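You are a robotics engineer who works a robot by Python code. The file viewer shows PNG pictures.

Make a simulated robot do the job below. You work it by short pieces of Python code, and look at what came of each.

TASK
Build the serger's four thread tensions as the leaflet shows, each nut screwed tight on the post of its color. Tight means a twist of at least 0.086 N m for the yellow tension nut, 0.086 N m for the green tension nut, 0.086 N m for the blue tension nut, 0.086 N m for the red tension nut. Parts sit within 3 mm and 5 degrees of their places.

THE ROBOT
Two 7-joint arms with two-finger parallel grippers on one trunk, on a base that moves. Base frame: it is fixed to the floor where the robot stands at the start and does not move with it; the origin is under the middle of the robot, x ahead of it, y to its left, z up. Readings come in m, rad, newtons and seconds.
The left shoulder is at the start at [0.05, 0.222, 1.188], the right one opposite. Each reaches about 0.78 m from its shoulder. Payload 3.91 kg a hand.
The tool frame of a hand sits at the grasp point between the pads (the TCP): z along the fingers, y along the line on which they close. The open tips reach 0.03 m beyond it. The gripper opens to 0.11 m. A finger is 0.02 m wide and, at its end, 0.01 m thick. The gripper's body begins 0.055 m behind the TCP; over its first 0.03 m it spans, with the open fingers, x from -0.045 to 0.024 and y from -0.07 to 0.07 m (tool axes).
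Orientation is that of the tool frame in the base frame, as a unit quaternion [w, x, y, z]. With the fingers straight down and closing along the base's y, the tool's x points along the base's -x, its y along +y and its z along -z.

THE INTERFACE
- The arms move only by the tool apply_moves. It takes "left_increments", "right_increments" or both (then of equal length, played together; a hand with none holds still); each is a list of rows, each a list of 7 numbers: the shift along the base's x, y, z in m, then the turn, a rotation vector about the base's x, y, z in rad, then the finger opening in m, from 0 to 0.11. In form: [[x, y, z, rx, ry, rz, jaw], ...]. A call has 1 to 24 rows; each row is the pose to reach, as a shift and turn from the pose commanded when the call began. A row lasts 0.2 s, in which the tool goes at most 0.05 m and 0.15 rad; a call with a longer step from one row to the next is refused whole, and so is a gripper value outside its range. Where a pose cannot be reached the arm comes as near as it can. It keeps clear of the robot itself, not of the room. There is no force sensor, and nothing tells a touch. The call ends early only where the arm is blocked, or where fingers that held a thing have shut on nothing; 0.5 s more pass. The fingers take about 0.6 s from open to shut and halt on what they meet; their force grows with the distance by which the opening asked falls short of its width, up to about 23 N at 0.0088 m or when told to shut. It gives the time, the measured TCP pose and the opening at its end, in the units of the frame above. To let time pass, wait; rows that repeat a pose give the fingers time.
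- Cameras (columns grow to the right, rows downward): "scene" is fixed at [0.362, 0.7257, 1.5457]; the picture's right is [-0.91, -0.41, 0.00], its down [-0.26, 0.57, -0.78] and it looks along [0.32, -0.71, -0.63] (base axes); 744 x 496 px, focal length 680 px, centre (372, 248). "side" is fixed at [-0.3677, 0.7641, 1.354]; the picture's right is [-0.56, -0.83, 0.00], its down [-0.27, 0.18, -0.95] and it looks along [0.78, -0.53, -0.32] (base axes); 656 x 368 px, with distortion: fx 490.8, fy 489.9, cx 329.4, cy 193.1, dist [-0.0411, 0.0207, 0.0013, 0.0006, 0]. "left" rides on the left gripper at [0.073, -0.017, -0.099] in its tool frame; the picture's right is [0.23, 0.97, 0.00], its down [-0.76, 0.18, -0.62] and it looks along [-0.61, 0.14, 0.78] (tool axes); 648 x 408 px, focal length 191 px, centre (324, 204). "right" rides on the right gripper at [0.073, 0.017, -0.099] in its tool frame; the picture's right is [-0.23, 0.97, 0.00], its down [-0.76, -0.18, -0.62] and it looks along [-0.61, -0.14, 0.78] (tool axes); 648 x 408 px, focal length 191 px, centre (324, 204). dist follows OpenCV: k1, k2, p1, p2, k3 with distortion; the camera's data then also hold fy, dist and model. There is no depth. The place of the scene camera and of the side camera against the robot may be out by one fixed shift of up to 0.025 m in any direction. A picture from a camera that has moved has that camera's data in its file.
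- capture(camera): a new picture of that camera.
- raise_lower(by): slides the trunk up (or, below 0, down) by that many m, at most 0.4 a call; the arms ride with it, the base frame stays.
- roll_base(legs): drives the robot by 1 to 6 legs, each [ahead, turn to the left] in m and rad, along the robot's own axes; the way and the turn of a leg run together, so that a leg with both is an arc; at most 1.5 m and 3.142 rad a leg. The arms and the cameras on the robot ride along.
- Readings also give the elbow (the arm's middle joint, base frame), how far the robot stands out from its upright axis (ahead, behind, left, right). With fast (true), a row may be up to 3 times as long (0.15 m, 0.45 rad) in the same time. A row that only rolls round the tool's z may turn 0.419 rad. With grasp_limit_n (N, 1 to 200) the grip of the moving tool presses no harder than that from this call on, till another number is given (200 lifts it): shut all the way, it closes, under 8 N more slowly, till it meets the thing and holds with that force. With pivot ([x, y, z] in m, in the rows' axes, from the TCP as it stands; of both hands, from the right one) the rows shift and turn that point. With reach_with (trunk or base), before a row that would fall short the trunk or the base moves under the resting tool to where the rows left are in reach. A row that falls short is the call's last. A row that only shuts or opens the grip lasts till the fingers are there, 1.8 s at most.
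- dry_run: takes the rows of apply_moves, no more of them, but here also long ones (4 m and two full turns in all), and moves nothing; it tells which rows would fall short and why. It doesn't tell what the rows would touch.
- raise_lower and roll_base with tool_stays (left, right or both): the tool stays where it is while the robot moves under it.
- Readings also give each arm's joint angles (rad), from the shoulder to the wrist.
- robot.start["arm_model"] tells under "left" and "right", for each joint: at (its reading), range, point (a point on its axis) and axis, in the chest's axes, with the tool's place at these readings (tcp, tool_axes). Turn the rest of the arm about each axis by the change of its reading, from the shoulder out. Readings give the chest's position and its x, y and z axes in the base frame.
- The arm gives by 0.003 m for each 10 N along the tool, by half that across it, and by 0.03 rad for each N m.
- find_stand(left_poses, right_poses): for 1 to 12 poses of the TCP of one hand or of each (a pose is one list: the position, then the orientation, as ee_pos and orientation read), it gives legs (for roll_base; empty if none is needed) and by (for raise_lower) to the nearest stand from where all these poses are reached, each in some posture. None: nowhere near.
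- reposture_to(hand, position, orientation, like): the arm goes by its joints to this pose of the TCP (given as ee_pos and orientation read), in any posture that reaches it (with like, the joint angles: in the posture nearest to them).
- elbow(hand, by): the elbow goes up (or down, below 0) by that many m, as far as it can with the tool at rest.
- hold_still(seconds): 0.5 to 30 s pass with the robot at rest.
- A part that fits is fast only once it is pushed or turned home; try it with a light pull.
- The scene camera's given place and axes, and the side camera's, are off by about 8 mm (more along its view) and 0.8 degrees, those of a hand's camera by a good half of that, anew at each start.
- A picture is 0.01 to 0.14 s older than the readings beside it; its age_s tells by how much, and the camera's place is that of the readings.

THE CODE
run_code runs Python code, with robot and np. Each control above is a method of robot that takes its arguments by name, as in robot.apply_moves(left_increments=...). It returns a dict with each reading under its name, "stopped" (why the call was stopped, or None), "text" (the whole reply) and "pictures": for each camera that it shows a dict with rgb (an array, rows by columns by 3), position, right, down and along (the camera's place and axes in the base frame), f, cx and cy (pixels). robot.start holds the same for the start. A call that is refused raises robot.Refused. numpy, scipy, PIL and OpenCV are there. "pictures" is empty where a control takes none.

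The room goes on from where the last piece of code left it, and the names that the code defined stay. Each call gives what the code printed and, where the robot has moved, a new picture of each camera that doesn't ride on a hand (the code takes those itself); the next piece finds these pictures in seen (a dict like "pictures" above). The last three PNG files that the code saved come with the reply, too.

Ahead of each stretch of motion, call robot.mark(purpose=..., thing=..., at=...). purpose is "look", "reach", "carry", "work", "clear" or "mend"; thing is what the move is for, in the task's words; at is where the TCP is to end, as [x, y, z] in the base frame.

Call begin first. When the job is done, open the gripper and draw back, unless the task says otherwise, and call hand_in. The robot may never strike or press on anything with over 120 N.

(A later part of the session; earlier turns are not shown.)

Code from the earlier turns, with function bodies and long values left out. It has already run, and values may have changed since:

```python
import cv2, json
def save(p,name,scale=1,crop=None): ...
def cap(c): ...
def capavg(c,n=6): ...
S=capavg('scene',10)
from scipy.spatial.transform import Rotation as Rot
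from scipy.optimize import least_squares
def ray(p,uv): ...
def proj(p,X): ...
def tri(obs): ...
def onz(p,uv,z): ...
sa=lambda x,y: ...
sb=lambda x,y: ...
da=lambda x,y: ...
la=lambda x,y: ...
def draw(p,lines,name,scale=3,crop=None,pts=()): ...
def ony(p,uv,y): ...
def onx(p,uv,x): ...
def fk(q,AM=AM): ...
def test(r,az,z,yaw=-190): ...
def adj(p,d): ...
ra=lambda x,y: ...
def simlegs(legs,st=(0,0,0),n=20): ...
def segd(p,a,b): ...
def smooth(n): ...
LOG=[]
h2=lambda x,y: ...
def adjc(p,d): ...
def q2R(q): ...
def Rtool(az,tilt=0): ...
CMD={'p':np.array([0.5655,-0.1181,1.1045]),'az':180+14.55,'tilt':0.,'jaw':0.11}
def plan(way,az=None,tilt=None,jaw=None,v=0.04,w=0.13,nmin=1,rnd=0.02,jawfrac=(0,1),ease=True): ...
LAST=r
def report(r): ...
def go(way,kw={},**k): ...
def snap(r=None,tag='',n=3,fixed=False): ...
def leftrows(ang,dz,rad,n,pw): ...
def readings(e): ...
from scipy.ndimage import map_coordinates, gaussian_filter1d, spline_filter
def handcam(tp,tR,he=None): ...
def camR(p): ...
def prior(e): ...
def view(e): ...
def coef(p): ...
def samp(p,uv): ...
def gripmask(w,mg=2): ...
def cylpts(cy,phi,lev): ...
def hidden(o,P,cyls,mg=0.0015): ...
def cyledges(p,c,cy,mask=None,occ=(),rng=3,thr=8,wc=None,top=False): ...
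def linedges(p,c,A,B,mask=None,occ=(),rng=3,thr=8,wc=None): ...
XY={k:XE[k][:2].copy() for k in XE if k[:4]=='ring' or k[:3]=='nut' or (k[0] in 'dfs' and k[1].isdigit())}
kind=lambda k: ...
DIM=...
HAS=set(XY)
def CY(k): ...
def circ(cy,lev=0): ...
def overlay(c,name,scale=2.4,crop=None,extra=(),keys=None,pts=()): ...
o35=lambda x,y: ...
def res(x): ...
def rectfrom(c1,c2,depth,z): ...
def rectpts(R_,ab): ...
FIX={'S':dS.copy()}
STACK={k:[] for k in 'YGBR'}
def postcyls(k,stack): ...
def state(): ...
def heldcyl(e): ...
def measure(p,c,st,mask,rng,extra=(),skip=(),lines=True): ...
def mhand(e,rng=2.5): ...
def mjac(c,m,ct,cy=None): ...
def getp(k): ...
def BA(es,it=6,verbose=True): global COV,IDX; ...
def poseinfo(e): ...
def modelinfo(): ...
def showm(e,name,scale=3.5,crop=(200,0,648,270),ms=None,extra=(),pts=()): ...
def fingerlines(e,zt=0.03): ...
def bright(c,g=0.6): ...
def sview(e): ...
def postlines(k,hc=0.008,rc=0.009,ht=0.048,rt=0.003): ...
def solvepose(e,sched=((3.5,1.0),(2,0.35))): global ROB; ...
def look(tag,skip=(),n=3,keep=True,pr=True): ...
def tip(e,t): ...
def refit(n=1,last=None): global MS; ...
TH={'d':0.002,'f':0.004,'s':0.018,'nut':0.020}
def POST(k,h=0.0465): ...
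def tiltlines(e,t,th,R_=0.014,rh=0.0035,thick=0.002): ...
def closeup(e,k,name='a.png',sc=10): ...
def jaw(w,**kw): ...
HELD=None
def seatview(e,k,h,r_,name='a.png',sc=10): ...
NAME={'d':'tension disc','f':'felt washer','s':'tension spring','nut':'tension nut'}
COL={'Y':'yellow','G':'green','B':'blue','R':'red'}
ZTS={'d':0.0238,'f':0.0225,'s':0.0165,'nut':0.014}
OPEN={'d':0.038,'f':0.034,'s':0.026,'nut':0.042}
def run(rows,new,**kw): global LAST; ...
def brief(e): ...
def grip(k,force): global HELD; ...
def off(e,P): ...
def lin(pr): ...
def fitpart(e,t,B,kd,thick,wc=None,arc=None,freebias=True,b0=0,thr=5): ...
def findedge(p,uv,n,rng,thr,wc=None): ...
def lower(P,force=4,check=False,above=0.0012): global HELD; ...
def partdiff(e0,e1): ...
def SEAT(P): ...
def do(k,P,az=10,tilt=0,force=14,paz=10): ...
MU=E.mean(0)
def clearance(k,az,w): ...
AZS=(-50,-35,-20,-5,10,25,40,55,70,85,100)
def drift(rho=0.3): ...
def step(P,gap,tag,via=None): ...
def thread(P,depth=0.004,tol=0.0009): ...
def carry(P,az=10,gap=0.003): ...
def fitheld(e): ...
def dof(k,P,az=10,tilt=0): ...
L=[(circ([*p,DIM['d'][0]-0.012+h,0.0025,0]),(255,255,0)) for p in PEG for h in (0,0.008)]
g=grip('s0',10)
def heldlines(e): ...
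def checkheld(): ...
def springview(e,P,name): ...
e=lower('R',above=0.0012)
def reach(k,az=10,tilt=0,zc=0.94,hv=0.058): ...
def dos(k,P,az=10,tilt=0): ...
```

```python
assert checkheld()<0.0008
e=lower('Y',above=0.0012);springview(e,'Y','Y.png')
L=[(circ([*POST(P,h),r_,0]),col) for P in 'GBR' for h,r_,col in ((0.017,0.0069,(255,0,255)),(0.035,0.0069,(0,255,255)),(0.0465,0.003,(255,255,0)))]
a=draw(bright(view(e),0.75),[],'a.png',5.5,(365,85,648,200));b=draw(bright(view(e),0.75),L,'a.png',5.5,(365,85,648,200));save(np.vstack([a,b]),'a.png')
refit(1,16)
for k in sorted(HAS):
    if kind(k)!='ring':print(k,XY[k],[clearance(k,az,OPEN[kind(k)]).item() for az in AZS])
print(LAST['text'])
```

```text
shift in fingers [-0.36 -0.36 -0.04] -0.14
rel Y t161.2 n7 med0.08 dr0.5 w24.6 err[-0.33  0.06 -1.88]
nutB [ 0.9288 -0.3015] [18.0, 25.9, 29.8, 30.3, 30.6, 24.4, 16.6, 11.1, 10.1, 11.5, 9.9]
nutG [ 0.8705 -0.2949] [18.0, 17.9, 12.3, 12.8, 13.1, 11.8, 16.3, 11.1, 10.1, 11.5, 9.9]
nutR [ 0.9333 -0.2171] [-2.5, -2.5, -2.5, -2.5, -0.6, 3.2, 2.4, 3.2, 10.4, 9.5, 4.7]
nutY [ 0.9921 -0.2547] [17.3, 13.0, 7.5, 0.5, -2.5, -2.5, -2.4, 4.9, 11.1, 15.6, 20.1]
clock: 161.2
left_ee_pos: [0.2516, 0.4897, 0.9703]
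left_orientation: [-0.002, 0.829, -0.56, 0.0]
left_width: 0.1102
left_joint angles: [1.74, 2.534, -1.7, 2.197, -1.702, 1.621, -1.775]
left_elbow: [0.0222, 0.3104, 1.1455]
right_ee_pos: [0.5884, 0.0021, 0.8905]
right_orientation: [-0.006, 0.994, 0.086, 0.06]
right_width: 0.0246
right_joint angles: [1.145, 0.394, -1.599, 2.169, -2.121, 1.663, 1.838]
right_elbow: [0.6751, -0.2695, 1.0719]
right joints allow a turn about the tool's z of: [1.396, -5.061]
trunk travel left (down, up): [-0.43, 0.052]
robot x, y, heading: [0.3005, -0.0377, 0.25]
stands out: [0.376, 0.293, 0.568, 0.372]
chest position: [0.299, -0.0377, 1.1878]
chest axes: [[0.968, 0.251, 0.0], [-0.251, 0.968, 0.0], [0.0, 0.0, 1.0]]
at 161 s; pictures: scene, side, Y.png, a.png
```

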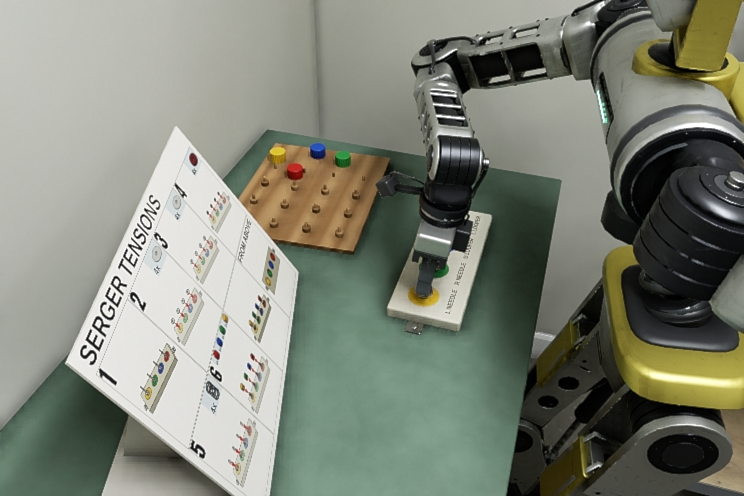

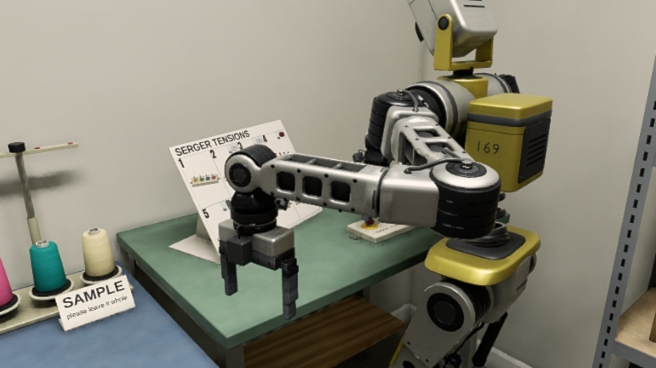

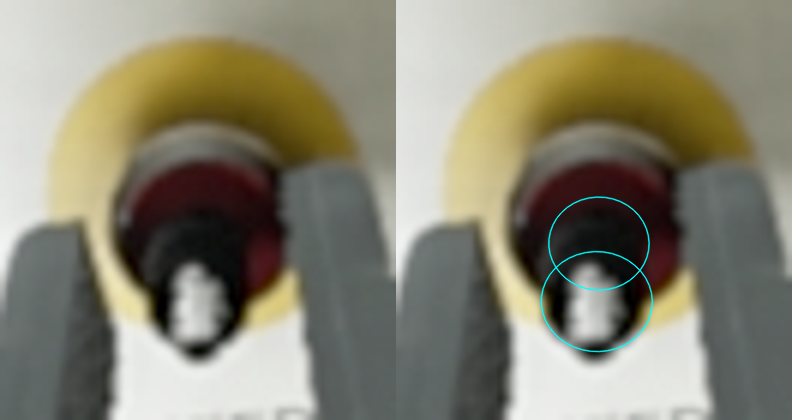

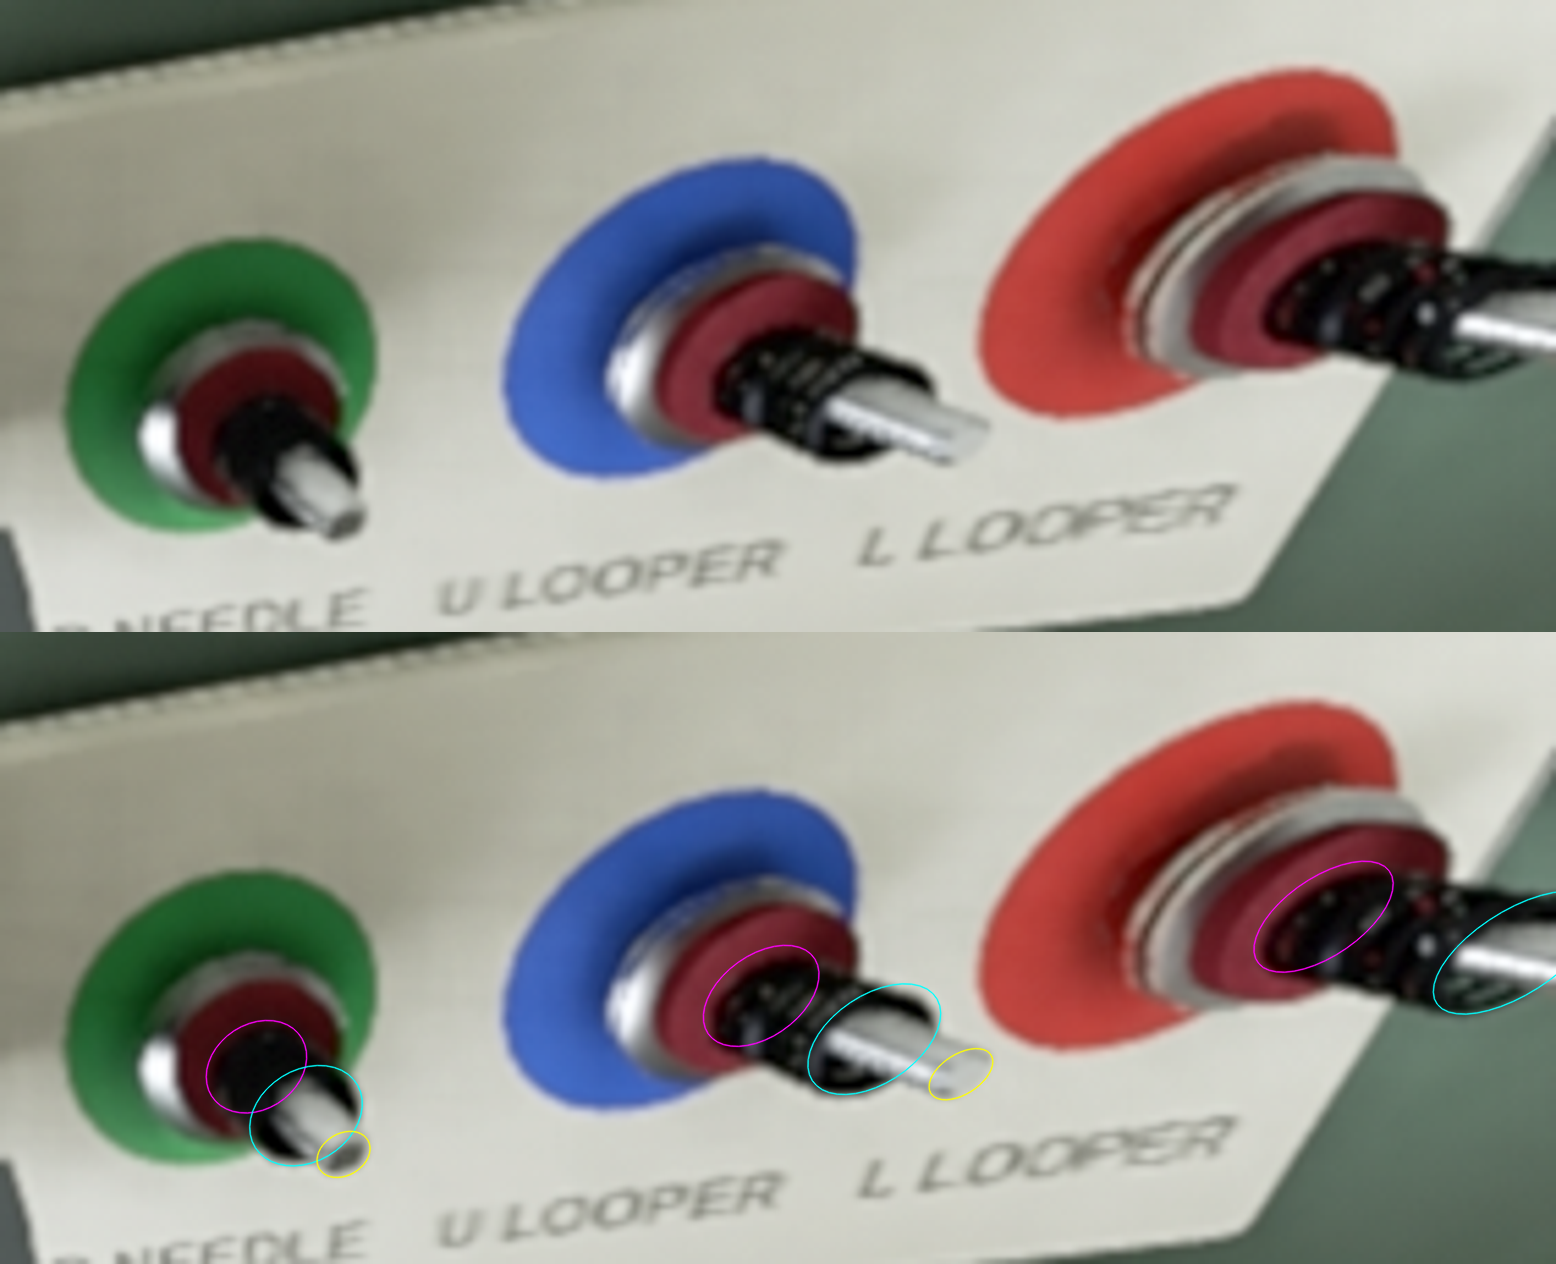

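```python
plan.__defaults__=(None,None,None,0.04,0.145,1,0.02,(0,1),True)
def plan2(way,az,tilt=None,**k):
    for n in range(1,25):
        rows,new=plan(way,az=az,tilt=tilt,nmin=n,**k);a=np.array([[0]*7]+rows)
        Rr=Rot.from_rotvec(a[:,3:6])
        if (Rr[1:]*Rr[:-1].inv()).magnitude().max()<0.149 and len(rows)<=24: return rows,new
    raise RuntimeError('too long')
def tryrun(rows,new,**kw):
    t=robot.dry_run(right_increments=rows)['text']
    if not t.startswith('every'): print(t);raise RuntimeError('reach')
    return run(rows,new,**kw)
def reach(k,az=10,tilt=0,zc=0.94,hv=0.058):
    kd=kind(k);tgt=CY(k)[:3]-Rtool(az,tilt).apply([0,0,ZTS[kd]])+[0,0,0.0005]-MU
    robot.mark(purpose='reach',thing=(COL[k[3]]+' ' if kd=='nut' else '')+NAME[kd]+' on the board',at=[float(x) for x in tgt])
    tryrun(*plan2([np.r_[CMD['p'][:2],zc],tgt+[0,0,hv],tgt],az,tilt,jaw=OPEN[kd],v=0.046,jawfrac=(0.3,0.6)))
    e=look('at '+k,pr=False);print(brief(e),'part in tool',np.round(e['tR'].T@(CY(k)[:3]-e['tp'])*1e3,2));return e
def carry(P,az=10,gap=0.003):
    kd=kind(HELD['k']);tgt=POST(P)+[0,0,gap+TH[kd]]-Rtool(az,CMD['tilt']).apply(HELD['t']*[1,0,1]+[0,0.0002,0])-MU
    robot.mark(purpose='carry',thing=f'{COL[P]} {NAME[kd]} onto the {COL[P]} post',at=[float(x) for x in tgt-[0,0,gap+0.004]])
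    tryrun(*plan2([CMD['p']+[0,0,0.058],tgt+[0,0,0.017],tgt],az,v=0.048))
    e=look('hover '+P,pr=False);fitheld(e);print(brief(e),'off',np.round(off(e,P)*1e3,2),'sd',e['sd']*1e3);return e
ZTS['nut']=0.0145
reach('nutG',120);g=grip('nutG',14);e=carry('G',232);print(LAST['right_joint angles'])
showm(e,'b.png',2.2,(0,0,648,280));closeup(e,'G')
```

```text
Traceback (most recent call last):
  File "code56", line 24, in <module>
    reach('nutG',120);g=grip('nutG',14);e=carry('G',232);print(LAST['right_joint angles'])
    ~~~~~^^^^^^^^^^^^
  File "code56", line 16, in reach
    tryrun(*plan2([np.r_[CMD['p'][:2],zc],tgt+[0,0,hv],tgt],az,tilt,jaw=OPEN[kd],v=0.046,jawfrac=(0.3,0.6)))
            ~~~~~^^^^^^^^^^^^^^^^^^^^^^^^^^^^^^^^^^^^^^^^^^^^^^^^^^^^^^^^^^^^^^^^^^^^^^^^^^^^^^^^^^^^^^^^^^
  File "code56", line 8, in plan2
    raise RuntimeError('too long')
RuntimeError: too long
at 161 s; pictures: none, as the robot has not moved
```

```python
def plan2(way,az,tilt=None,jaw=None,v=0.047,w=0.145,rnd=0.02,jawfrac=(0.3,0.6),d0=0.018,d1=0.022):
    tilt=CMD['tilt'] if tilt is None else tilt; jaw=CMD['jaw'] if jaw is None else jaw
    W=[CMD['p']]+[np.array(x,float) for x in way];pts=[W[0]]
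    for i in range(1,len(W)-1):
        a,b=W[i-1]-W[i],W[i+1]-W[i];la_,lb=np.linalg.norm(a),np.linalg.norm(b)
        A=W[i]+a/la_*min(rnd,la_*.5);B=W[i]+b/lb*min(rnd,lb*.5)
        pts+=[(1-t)**2*A+2*t*(1-t)*W[i]+t*t*B for t in np.linspace(0,1,9)]
    pts=np.array(pts+[W[-1]]);s=np.r_[0,np.cumsum(np.linalg.norm(np.diff(pts,axis=0),axis=1)+1e-9)]
    ss=np.linspace(0,s[-1],800);P=np.stack([np.interp(ss,s,pts[:,j]) for j in range(3)],1)
    ease=np.clip(np.sqrt((np.minimum(ss,s[-1]-ss)+0.003)/0.025),0,1)
    c=np.linalg.norm(np.diff(P,axis=0)*[1,1,1.6],axis=1)/v/ease[1:]
    act=(ss[1:]>d0)&(ss[1:]<=s[-1]-d1);need=np.radians(np.hypot(az-CMD['az'],tilt-CMD['tilt']))/w
    c[act]*=max(1,need/c[act].sum());T=np.r_[0,np.cumsum(c)];U=np.r_[0,np.cumsum(c*act)];U/=U[-1]
    n=int(np.ceil(T[-1]));assert n<=24,n
    R0_=Rtool(CMD['az'],CMD['tilt']);rows=[]
    for i in range(1,n+1):
        t=T[-1]*i/n;p=np.array([np.interp(t,T,P[:,j]) for j in range(3)]);u=np.interp(t,T,U)
        R=Rtool(CMD['az']+u*(az-CMD['az']),CMD['tilt']+u*(tilt-CMD['tilt']));uj=np.clip((i/n-jawfrac[0])/(jawfrac[1]-jawfrac[0]),0,1)
        rows.append([float(x) for x in list(p-CMD['p'])+list((R*R0_.inv()).as_rotvec())+[CMD['jaw']+uj*(jaw-CMD['jaw'])]])
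    return rows,{'p':W[-1].copy(),'az':az,'tilt':tilt,'jaw':jaw}
def carry(P,az=10,gap=0.003):
    kd=kind(HELD['k']);tgt=POST(P)+[0,0,gap+TH[kd]]-Rtool(az,CMD['tilt']).apply(HELD['t']*[1,0,1]+[0,0.0002,0])-MU
    robot.mark(purpose='carry',thing=f'{COL[P]} {NAME[kd]} onto the {COL[P]} post',at=[float(x) for x in tgt-[0,0,gap+0.004]])
    tryrun(*plan2([CMD['p']+[0,0,0.058],tgt+[0,0,0.017],tgt],az,d1=0))
    e=look('hover '+P,pr=False);fitheld(e);print(brief(e),'off',np.round(off(e,P)*1e3,2),'sd',e['sd']*1e3);return e
reach('nutG',120);g=grip('nutG',14);e=carry('G',250);print(LAST['right_joint angles'])
showm(e,'b.png',2.2,(0,0,648,280));closeup(e,'G')
```

```text
at nutG t164.9 n7 med0.20 dr0.4 w42.7 err[ 0.45 -1.14 -1.05] part in tool [ 1.14  0.53 14.73]
grip nutG t166.2 n6 med0.20 dr0.7 w29.3 err[ 0.55 -0.75 -0.26] part in tool [-0.28 -0.28 15.29]
held: model [-0.28 -0.28 15.29] grip [-0.06  0.09] -0.13 0.11 hover [-0.14  0.05] -0.07 0.08
hover G t170.1 n9 med0.15 dr1.3 w29.3 err[ 0.26  0.34 -0.77] off [-0.01  0.03  3.02] sd [0.0515 0.0705 0.0704 0.6968 0.579  0.228 ]
[1.381, 0.654, -1.686, 2.302, -1.836, 1.501, -2.442]
at 170 s; pictures: scene, side, b.png, a.png
```

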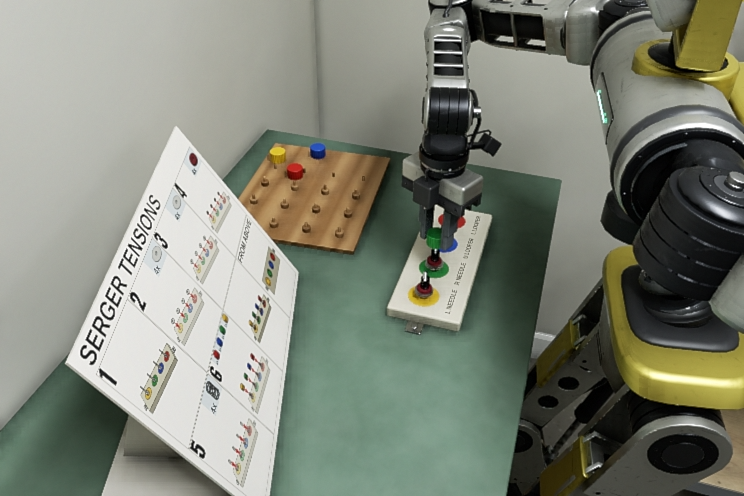

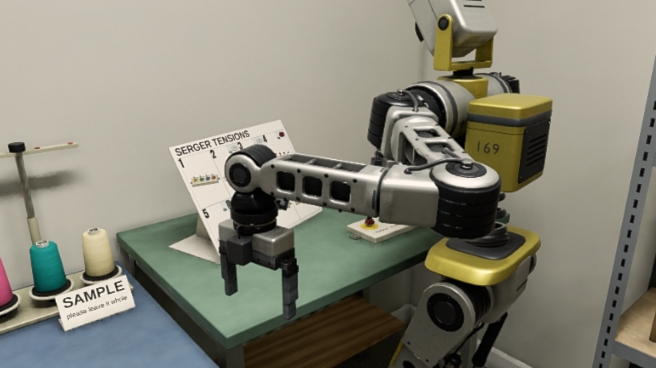

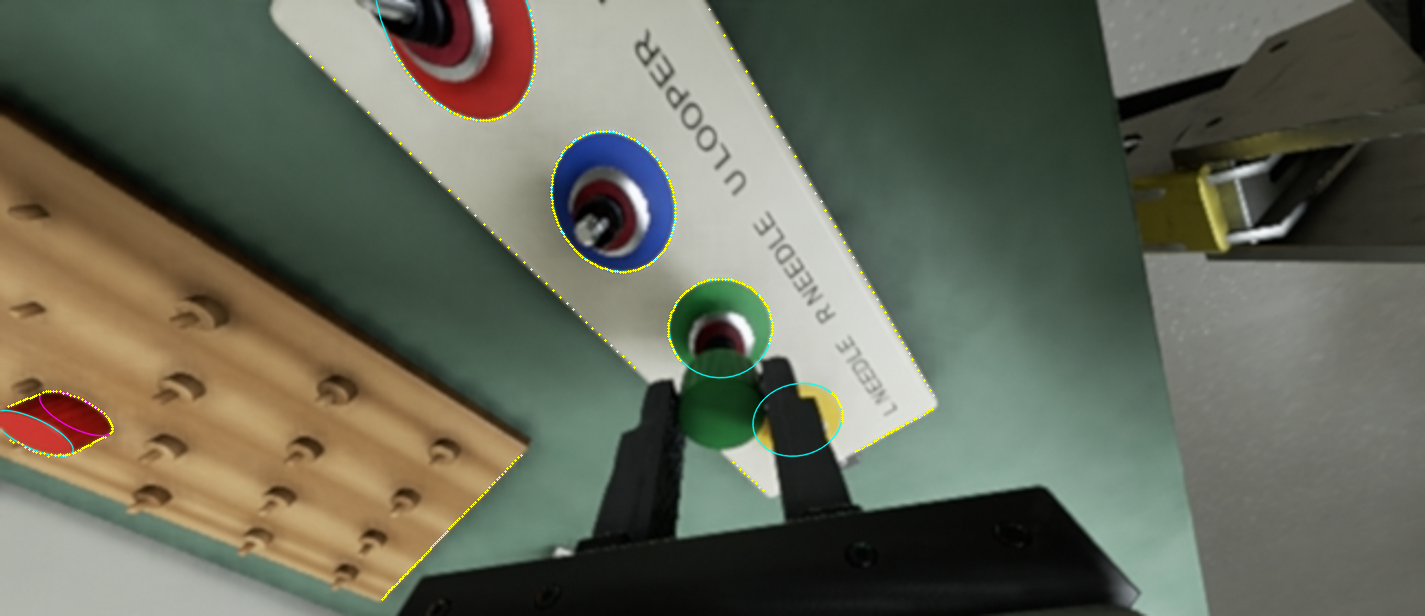

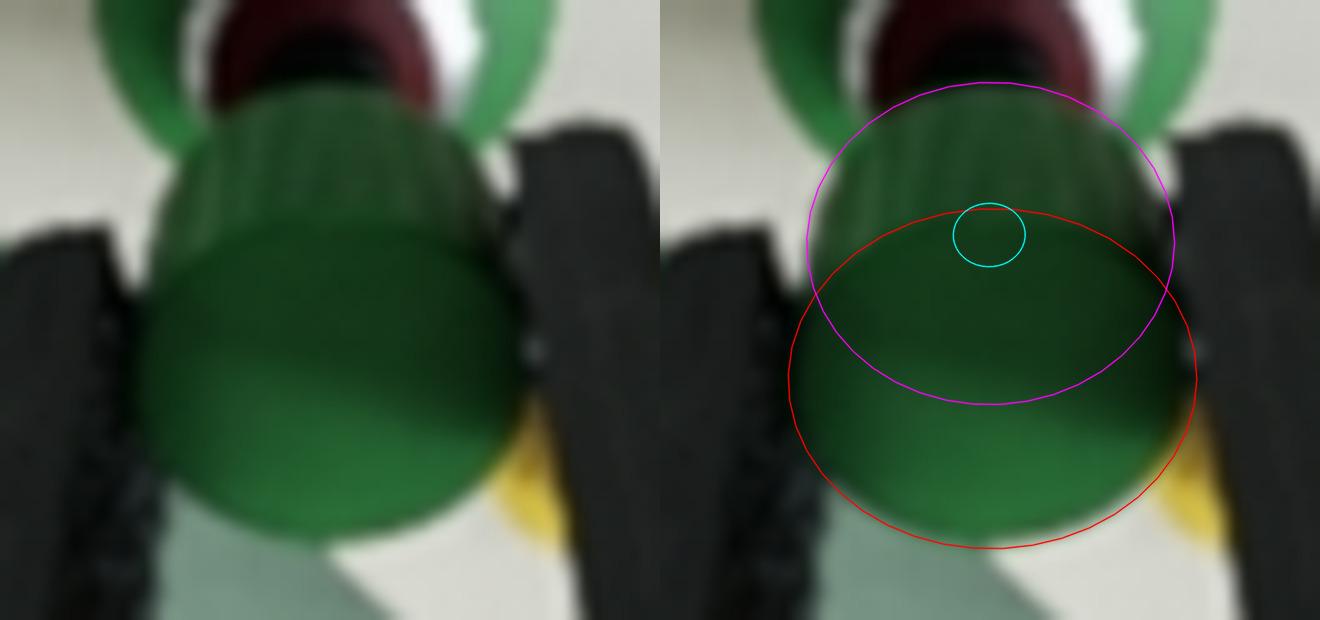

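```python
for dep in (0.0025,0.005,0.0075,0.010):
    e=step('G',-dep,'seat');lag=off(e,'G')[2]+dep;sh=checkheld()
    if (e['tp']-CMD['p']-MU)[2]>0.0013 or sh>0.0007: break
closeup(e,'G',sc=7);draw(sview(e),[],'b.png',12,(405,215,470,285));
```

```text
seat G t170.5 n9 med0.15 dr0.4 w29.3 err[ 0.16  0.04 -0.51] move [-0.01  0.04 -5.51] off [-0.1  -0.23 -2.24]
shift in fingers [-0.01 -0.01  0.  ] -0.08
seat G t171.0 n9 med0.15 dr0.6 w29.3 err[ 0.07 -0.16 -0.82] move [ 0.06  0.22 -2.68] off [-0.14 -0.22 -5.23]
shift in fingers [-0.03 -0.03  0.  ] -0.05
seat G t171.5 n9 med0.13 dr0.6 w29.3 err[ 0.27  0.12 -0.77] move [ 0.06  0.14 -2.28] off [ 0.12  0.2  -7.46]
shift in fingers [ 0.07 -0.01  0.  ] -0.11
seat G t172.0 n9 med0.15 dr0.8 w29.3 err[0.42 0.35 1.65] move [-0.14 -0.2  -2.54] off [ 0.13  0.22 -7.58]
shift in fingers [ 0.08  0.01 -0.  ] -0.13
at 172 s; pictures: scene, side, a.png, b.png
```

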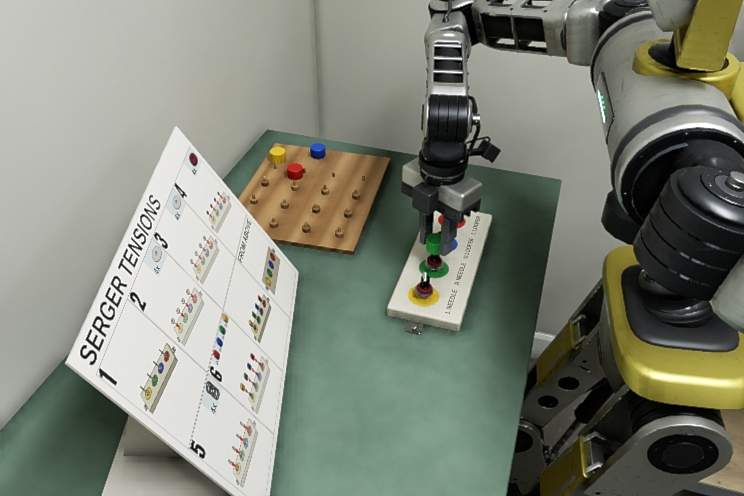

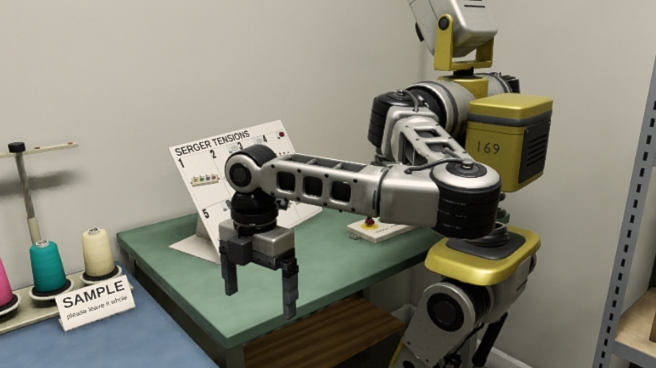

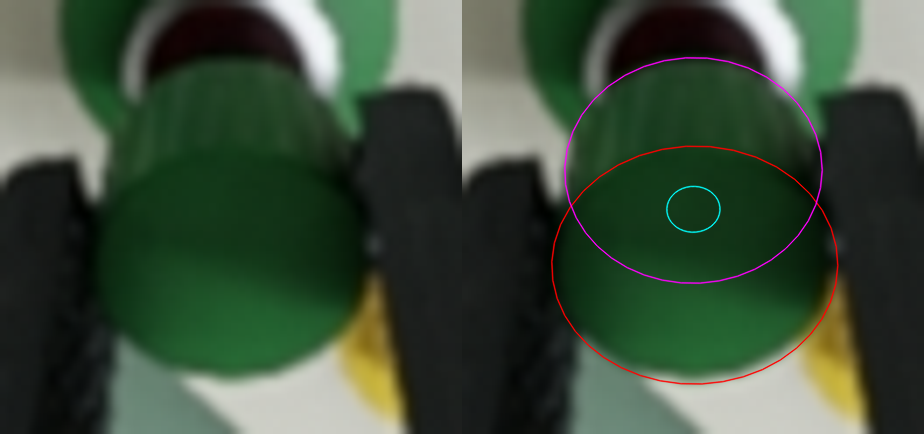

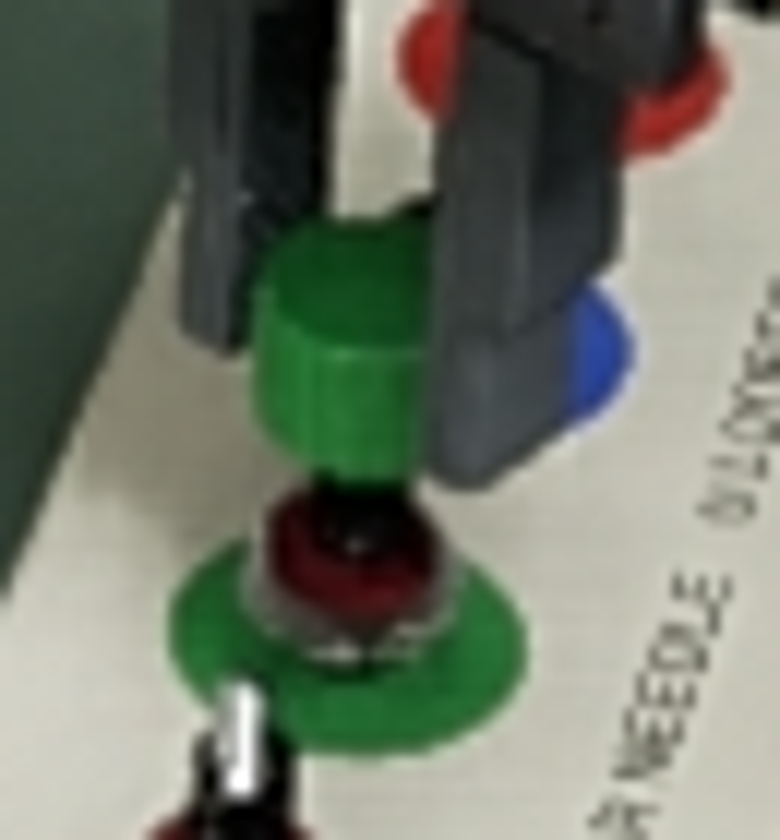

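```python
def rollrows(daz,w,dp=(0,0,0),rate=0.40):
    a=np.radians(daz);n=int(np.ceil(abs(a)/rate+0.8)) if abs(a)>rate else 1
    st=np.ones(n)
    if n>2: st[0]=st[-1]=0.6
    u=np.cumsum(st)/st.sum()
    return [[float(dp[0]*s),float(dp[1]*s),float(dp[2]*s),0,0,float(a*s),float(w)] for s in u]
def yawerr(e): return Rot.from_matrix(e['tR']@Rtool(float(e['cmd']['az']),float(e['cmd']['tilt'])).as_matrix().T).as_rotvec()*1e3
def nutz(e,P):
    """height of the nut's underside above the plate, from its outline, the nut taken on the post's axis"""
    c=view(e);cy=np.r_[XY['ring'+P],NZ[P]+DIM['ring'][0]+0.02,DIM['nut'][1:]];mask=gripmask(e['r']['right_width']+0.002,2)
    for rng in (3,2):
        m=cyledges(e['p'],c,cy,mask,(),rng,thr=4)
        f=lambda x:np.r_[((proj(c,cylpts(np.r_[cy[:2],x[0],cy[3:]],m['phi'],m['lev']))-m['uv'])*m['n']).sum(1)+x[1],x[1]]
        s=least_squares(f,[cy[2],0],loss='cauchy',f_scale=0.3,x_scale=[.001,1]);cy[2]=s.x[0]
    NZ[P]=cy[2]-0.02-DIM['ring'][0];return round(NZ[P]*1e3,2)
def nutinfo(tag,P):
    e=look(tag+' '+P,keep=False,pr=False)
    print(brief(e),'az',CMD['az'],'rot',np.round(yawerr(e),1),'q7',e['r']['right_joint angles'][6],'nut z',nutz(e,P),'' if HELD is None else ('by hand',np.round((off(e,P)+[0,0,0.0465])*1e3,2)));return e
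NZ={k:0.039 for k in 'YGBR'};print(nutz(e,'G'),yawerr(e))
robot.mark(purpose='work',thing='screw the green tension nut tight',at=[float(x) for x in CMD['p']-[0,0,0.002]])
rows=rollrows(-305,0)
tryrun(rows,{'az':CMD['az']-305},grasp_limit_n=10)
e=nutinfo('turn1','G');closeup(e,'G',sc=7);print([l for l in LAST['text'].split('\n') if 'allow' in l])
```

```text
39.12 [-2.8142  1.8458 -4.6708]
turn1 G t175.4 n7 med0.15 dr0.6 w29.5 err[0.45 0.26 0.59] az -55 rot [ 3.3  1.3 -0.8] q7 2.745 nut z 38.19 ('by hand', array([ 0.05,  0.14, 37.86]))
["right joints allow a turn about the tool's z of: [0.349, -5.934]"]
at 175 s; pictures: scene, side, a.png
```

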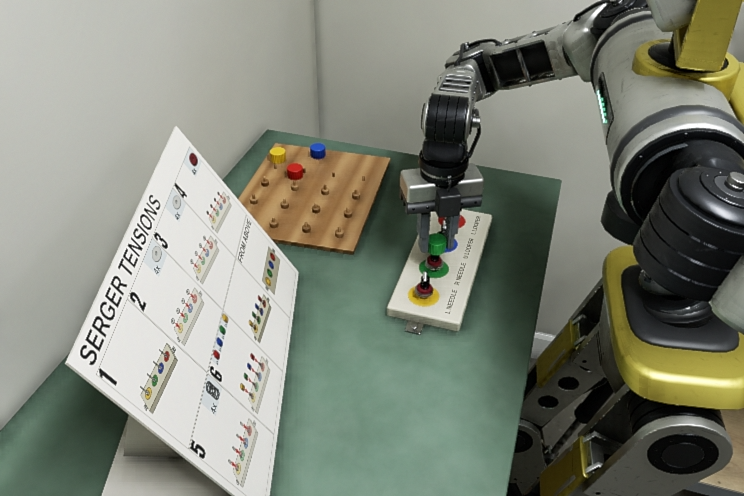

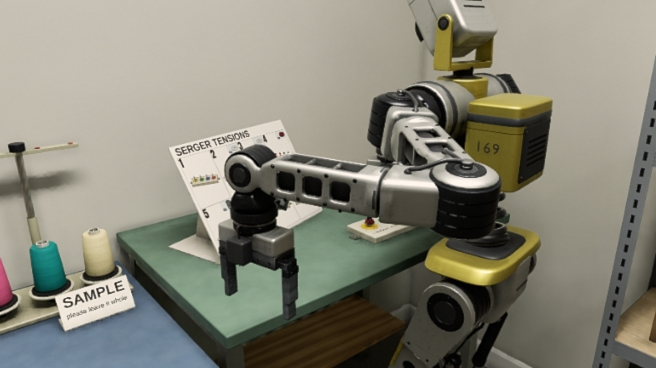

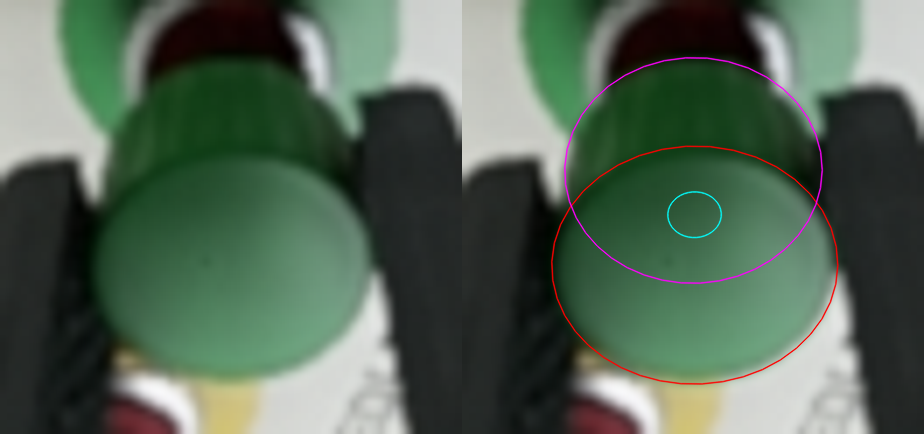

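```python
PITCH=0.00125
def release(P,tag='open'):
    global HELD
    e0=LOG[-1];jaw(0.040);HELD=None
    if len(STACK[P])<5: STACK[P].append('nut')
    e=look(tag+' '+P,keep=False,pr=False);d=yawerr(e)-yawerr(e0)
    print('  let go: spring-back mrad',np.round(d,1),'-> torque',round(-d[2]/30,3),'shift',np.round((e['tp']-e0['tp'])*1e3,2),'nut z',nutz(e,P));return -d[2]/30
def rewind(P,az,force):
    dp=np.r_[XY['ring'+P]-MU[:2]-CMD['p'][:2],0]
    rows=rollrows(az-CMD['az'],0.040);rows[-1][:3]=[0.,0.,0.]
    rows.append(rows[-1][:6]+[0.0]);tryrun(rows,{'az':az,'jaw':0.0},grasp_limit_n=force)
def stroke(P,daz,tag='turn'):
    dp=np.array([0,0,PITCH*daz/360])
    try: tryrun(rollrows(daz,0,dp),{'az':CMD['az']+daz,'p':CMD['p']+dp})
    except robot.Refused as x:
        print('refused',x);tryrun(rollrows(daz,0),{'az':CMD['az']+daz})
    return nutinfo(tag,P)
release('G');rewind('G',268,9);e0=nutinfo('regrip','G');e=stroke('G',-325)
```

```text
let go: spring-back mrad [-1.5 -1.1 -4.3] -> torque 0.144 shift [ 0.48 -1.05 -1.06] nut z 38.26
regrip G t180.3 n8 med0.15 dr0.6 w29.0 err[ 0.44 -0.37 -0.85] az 268 rot [-4.9  4.   1.6] q7 -2.731 nut z 38.23 
turn G t183.8 n7 med0.13 dr0.3 w29.0 err[ 0.79 -0.19 -0.76] az -57 rot [-1.9 -3.  -6.8] q7 2.782 nut z 37.23
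at 184 s; pictures: scene, side
```

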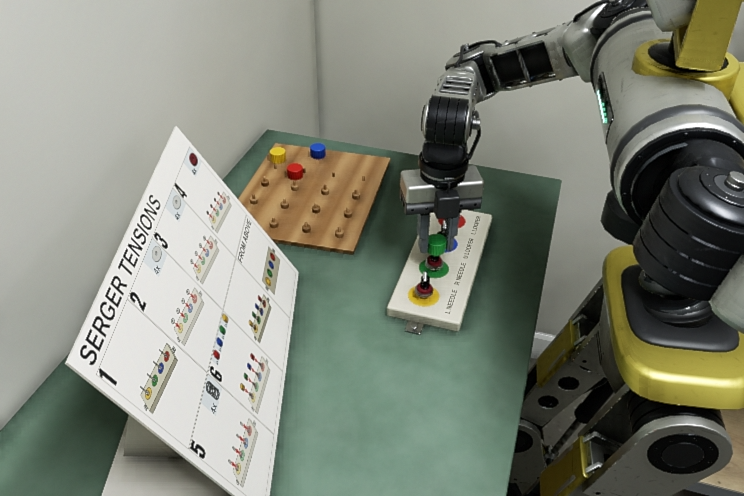

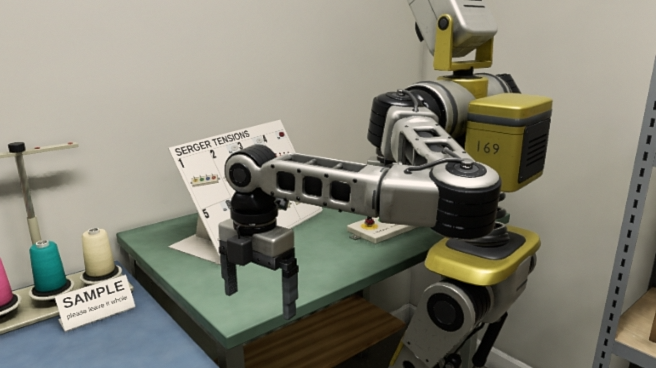

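```python
from scipy.ndimage import gaussian_filter
def nuttex(e,P):
    c=view(e);z=NZ[P]+DIM['ring'][0] if 'nz' not in e else e['nz']+DIM['ring'][0]
    a=e['p']['f32'].mean(2);hp=np.log(a+3)-gaussian_filter(np.log(a+3),1.8)
    im=np.clip(128+hp*1500,0,255).astype(np.uint8)[152:212,300:356]
    return cv2.resize(im,None,fx=7,fy=7,interpolation=cv2.INTER_CUBIC)
T=[nuttex(e0,'G'),nuttex(e,'G')]
look.__defaults__=((),8,True,True)
def release(P,tag='open'):
    global HELD
    e0=LOG[-1];jaw(0.040);HELD=None
    if len(STACK[P])<5: STACK[P].append('nut')
    e=look(tag+' '+P,keep=False,pr=False);d=yawerr(e)-yawerr(e0)
    print('  let go: spring-back mrad',np.round(d,1),'shift',np.round((e['tp']-e0['tp'])*1e3,2),'dq',np.round((np.array(e['r']['right_joint angles'])-e0['r']['right_joint angles'])*1e3),'nut z',nutz(e,P))
release('G');rewind('G',270,9);e0=nutinfo('regrip','G');e=stroke('G',-330)
save(np.hstack(T+[nuttex(e0,'G'),nuttex(e,'G')]),'a.png')
```

```text
let go: spring-back mrad [-0.1  0.2  8.7] shift [-0.05  0.04  0.  ] dq [ 2.  2. -2.  0.  1.  0. -7.] nut z 37.28
regrip G t188.8 n8 med0.17 dr0.8 w29.2 err[ 0.43 -0.1  -0.78] az 270 rot [-2.1 -1.7 -0.3] q7 -2.759 nut z 37.17 
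turn G t192.4 n7 med0.14 dr1.1 w29.2 err[ 0.57 -0.02 -0.49] az -60 rot [-1.2 -3.4  1.1] q7 2.824 nut z 36.36
at 192 s; pictures: scene, side, a.png
```

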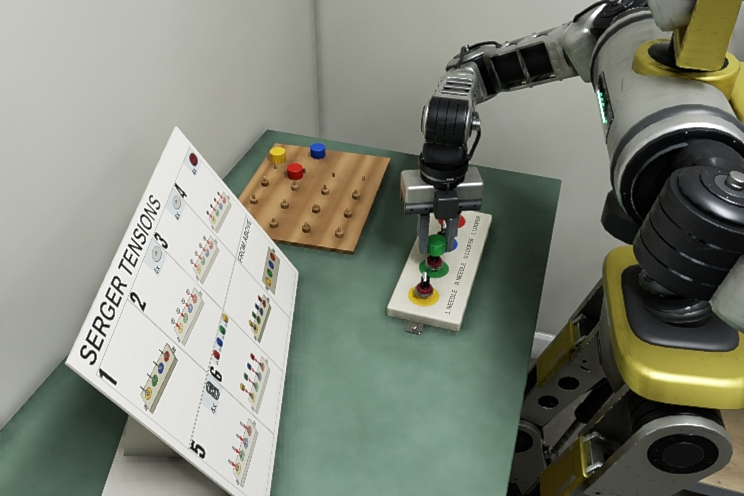

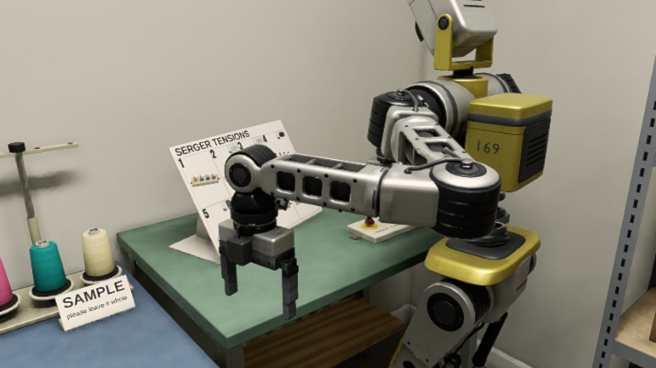

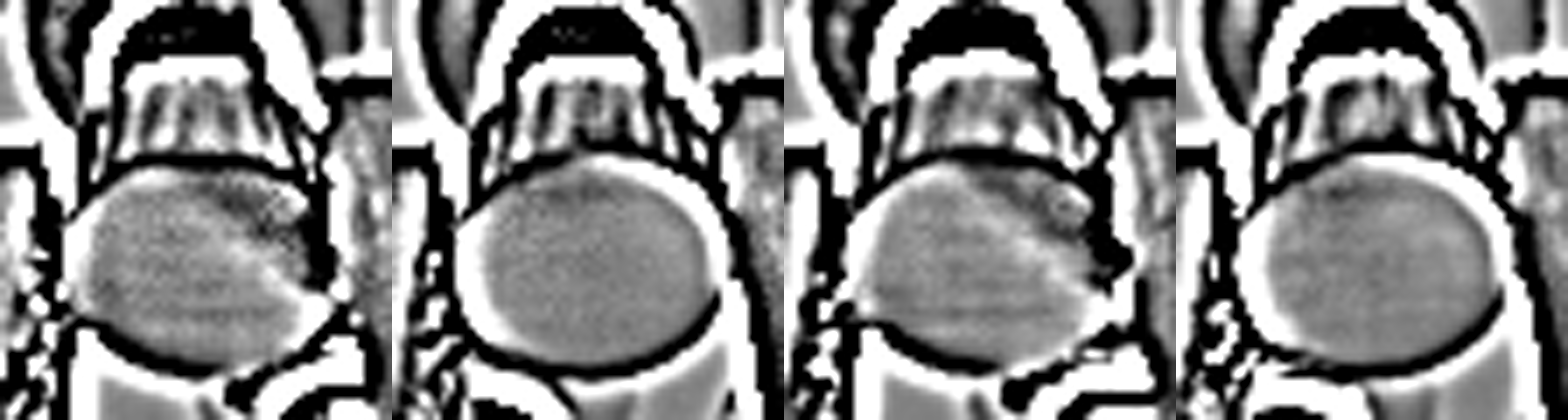

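```python
PITCH=0.001
release('G');rewind('G',270,9);e0=nutinfo('regrip','G');e=stroke('G',-330)
def sidestrip(e,P,z=None):
    c=view(e);z=(NZ[P] if z is None else z)+DIM['ring'][0];o=c['position'];x,y=XY['ring'+P]
    a=np.radians(float(e['cmd']['az']))+np.radians(np.arange(-70,46,0.25));h=np.linspace(0.003,0.017,40)
    Pw=np.stack([x+0.015*np.cos(a)[None]+0*h[:,None],y+0.015*np.sin(a)[None]+0*h[:,None],z+h[:,None]+0*a[None]],-1)
    v=np.log(samp(e['p'],proj(c,Pw)).mean(2)+3);v=v-gaussian_filter1d(v,24,axis=1)
    return np.clip(128+v*1800,0,255).astype(np.uint8)
ims=[];zs=dict(NZ)
for x in LOG:
    if x['tag'] in('regrip G','turn G','open G','turn1 G'):
        NZ['G']=float(x['tp'][2])-0.0153-0.02-DIM['ring'][0]+0.001;nutz(x,'G');im=sidestrip(x,'G');cv2.putText(im,x['tag'],(0,12),0,0.4,0);ims.append(im)
NZ.update(zs);save(np.vstack(ims),'a.png',2.4)
```

```text
let go: spring-back mrad [-0.2 -0.1 -2.2] shift [0.14 0.07 0.02] dq [0. 0. 0. 0. 0. 0. 2.] nut z 36.31
regrip G t197.5 n8 med0.15 dr0.8 w29.4 err[ 0.36  0.37 -0.19] az 270 rot [ 0.4 -0.1  2.2] q7 -2.761 nut z 36.56 
turn G t201.1 n7 med0.12 dr0.7 w29.4 err[ 0.5   0.31 -0.43] az -60 rot [3.1 2.5 1.5] q7 2.822 nut z 35.37
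at 201 s; pictures: scene, side, a.png
```

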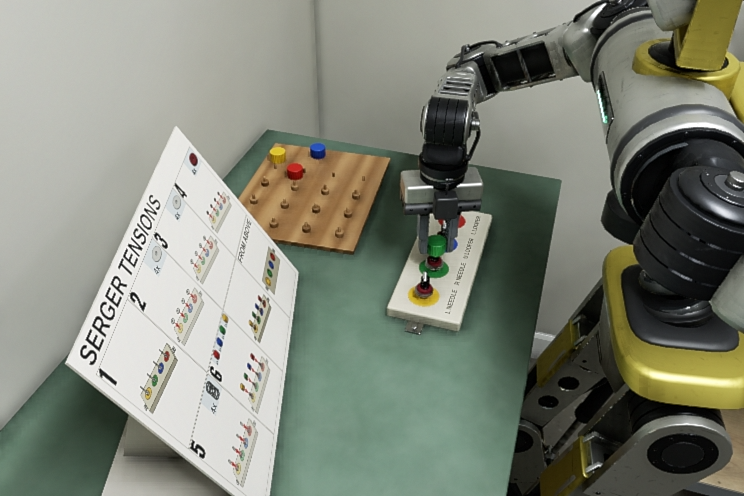

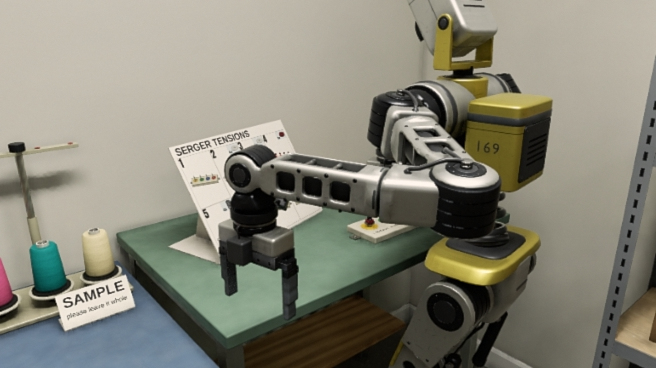

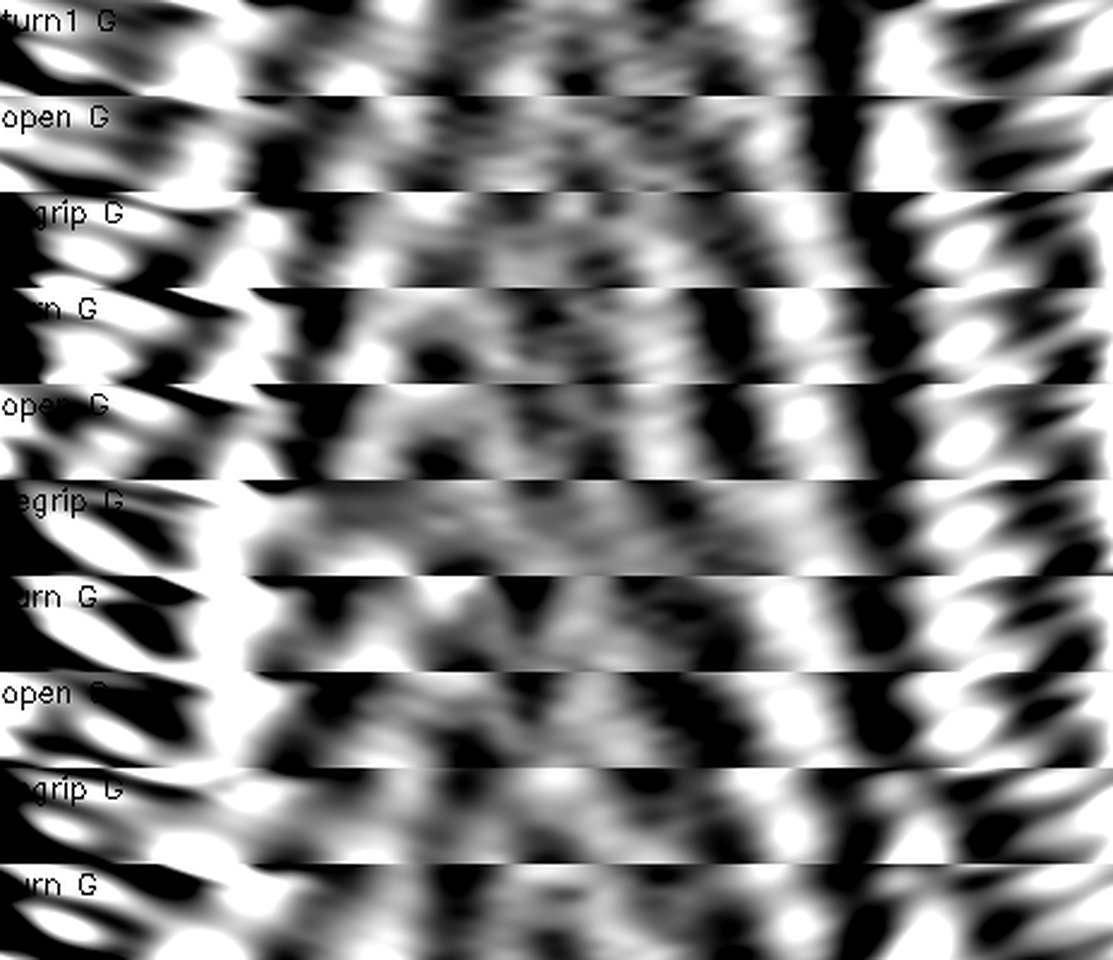

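```python
def phase(e,P):
    c=view(e);z=NZ[P]+DIM['ring'][0];x,y=XY['ring'+P];out=[]
    deg=np.arange(-52,40,0.5);a=np.radians(float(e['cmd']['az'])+deg);h=np.linspace(0.005,0.015,20)
    Pw=np.stack([x+0.0148*np.cos(a)[None]+0*h[:,None],y+0.0148*np.sin(a)[None]+0*h[:,None],z+h[:,None]+0*a[None]],-1)
    v=np.log(samp(e['p'],proj(c,Pw)).mean(2)+3).mean(0);v=v-gaussian_filter1d(v,10);w=np.hanning(len(deg))**0.5
    z_=(v*w*np.exp(2j*np.pi*deg/15)).sum()/w.sum();return round(np.angle(z_)/2/np.pi*15,1),round(abs(z_)*100,1)
release('G');rewind('G',270,9);e0=nutinfo('regrip','G');p0=phase(e0,'G');print(p0);ims=[sidestrip(e0,'G')]
for i in range(3):
    e=stroke('G',-110);p=phase(e,'G');print(p);ims.append(sidestrip(e,'G'))
    if abs((p[0]-p0[0]+7.5)%15-7.5)>2 or yawerr(e)[2]>6: break
save(np.vstack(ims),'a.png',2.4)
```

```text
let go: spring-back mrad [-0.7 -0.8 -6. ] shift [ 0.43 -0.47 -0.1 ] dq [ 0.  0.  2. -2.  0.  2.  0.] nut z 35.33
regrip G t206.2 n8 med0.17 dr0.8 w29.3 err[ 0.39  0.11 -0.59] az 270 rot [-3.6  1.6 -1.2] q7 -2.758 nut z 35.4 
(np.float64(6.1), np.float64(0.7))
turn G t207.8 n7 med0.12 dr1.2 w29.1 err[ 0.17  0.12 -1.06] az 160 rot [ 0.8  3.3 -5.2] q7 -0.881 nut z 34.81 
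(np.float64(6.4), np.float64(0.4))
turn G t209.4 n7 med0.09 dr1.1 w29.1 err[ 0.03  0.15 -0.25] az 50 rot [ 2.4 -1.9  5.4] q7 0.984 nut z 35.01 
(np.float64(-4.6), np.float64(1.7))
at 209 s; pictures: scene, side, a.png
```

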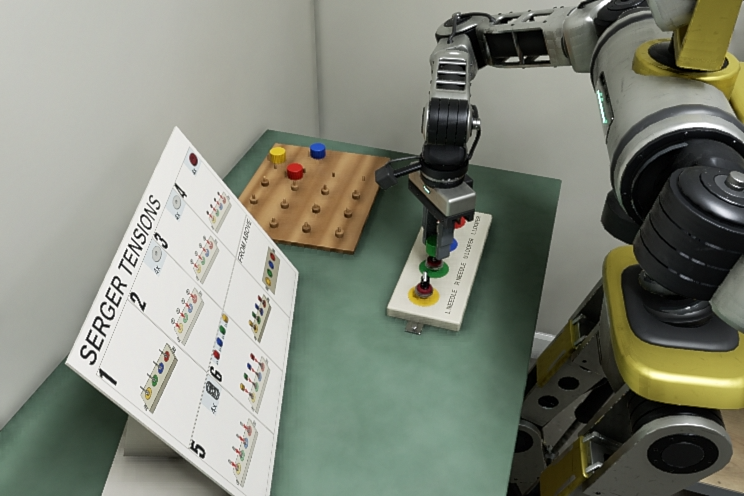

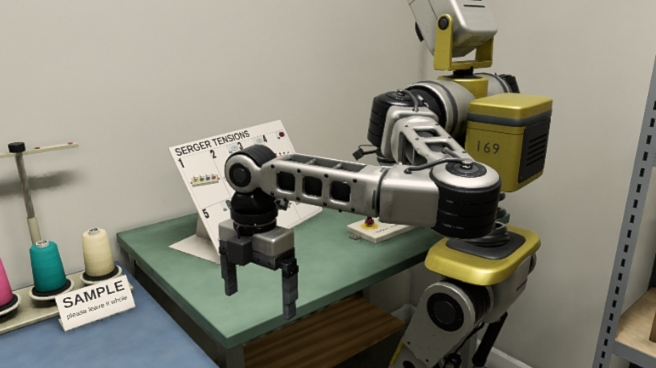

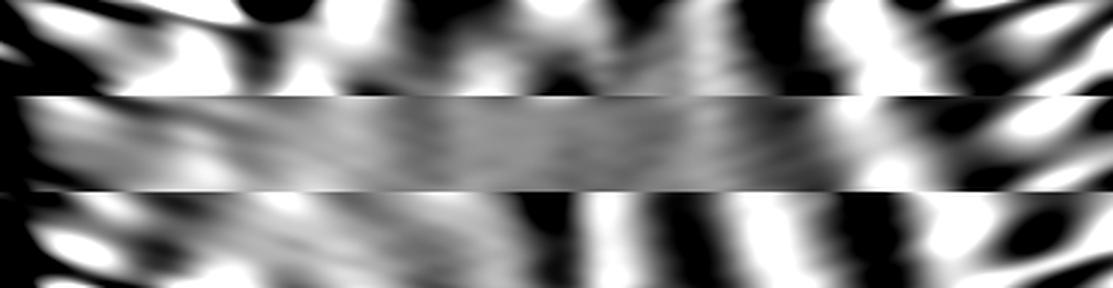

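```python
def snug(P,daz=-20,force=14):
    e0=LOG[-1];p0=phase(e0,P);s0=capavg('scene',4)
    rows=[[0,0,0,0,0,float(np.radians(daz)*s),0.0] for s in (0.25,0.65,1)]
    tryrun(rows,{'az':CMD['az']+daz},grasp_limit_n=force);e=nutinfo('snug',P);p=phase(e,P);s1=capavg('scene',4)
    slip=(p[0]-p0[0]+7.5)%15-7.5;print('knurl shift in hand',round(slip,1),'(0 = turned along, %.1f = stood still)'%((-daz+7.5)%15-7.5),p0[1],p[1])
    u=proj(adj(S,FIX['S']),POST(P));cr=(int(u[0])-20,int(u[1])-18,int(u[0])+20,int(u[1])+22)
    top=np.hstack([draw(s0,[],'a.png',12,cr),draw(s1,[],'a.png',12,cr)])
    st=cv2.resize(np.vstack([sidestrip(e0,P),sidestrip(e,P)]),(960,160));save(np.vstack([top,np.dstack([st]*3)]),'a.png');return slip
snug('G');
```

```text
snug G t210.4 n7 med0.10 dr1.0 w29.9 err[ 0.44  0.57 -0.15] az 30 rot [ 0.  -0.4  6. ] q7 1.319 nut z 34.91 
knurl shift in hand -0.4 (0 = turned along, 5.0 = stood still) 1.7 2.0
at 210 s; pictures: scene, side, a.png
```

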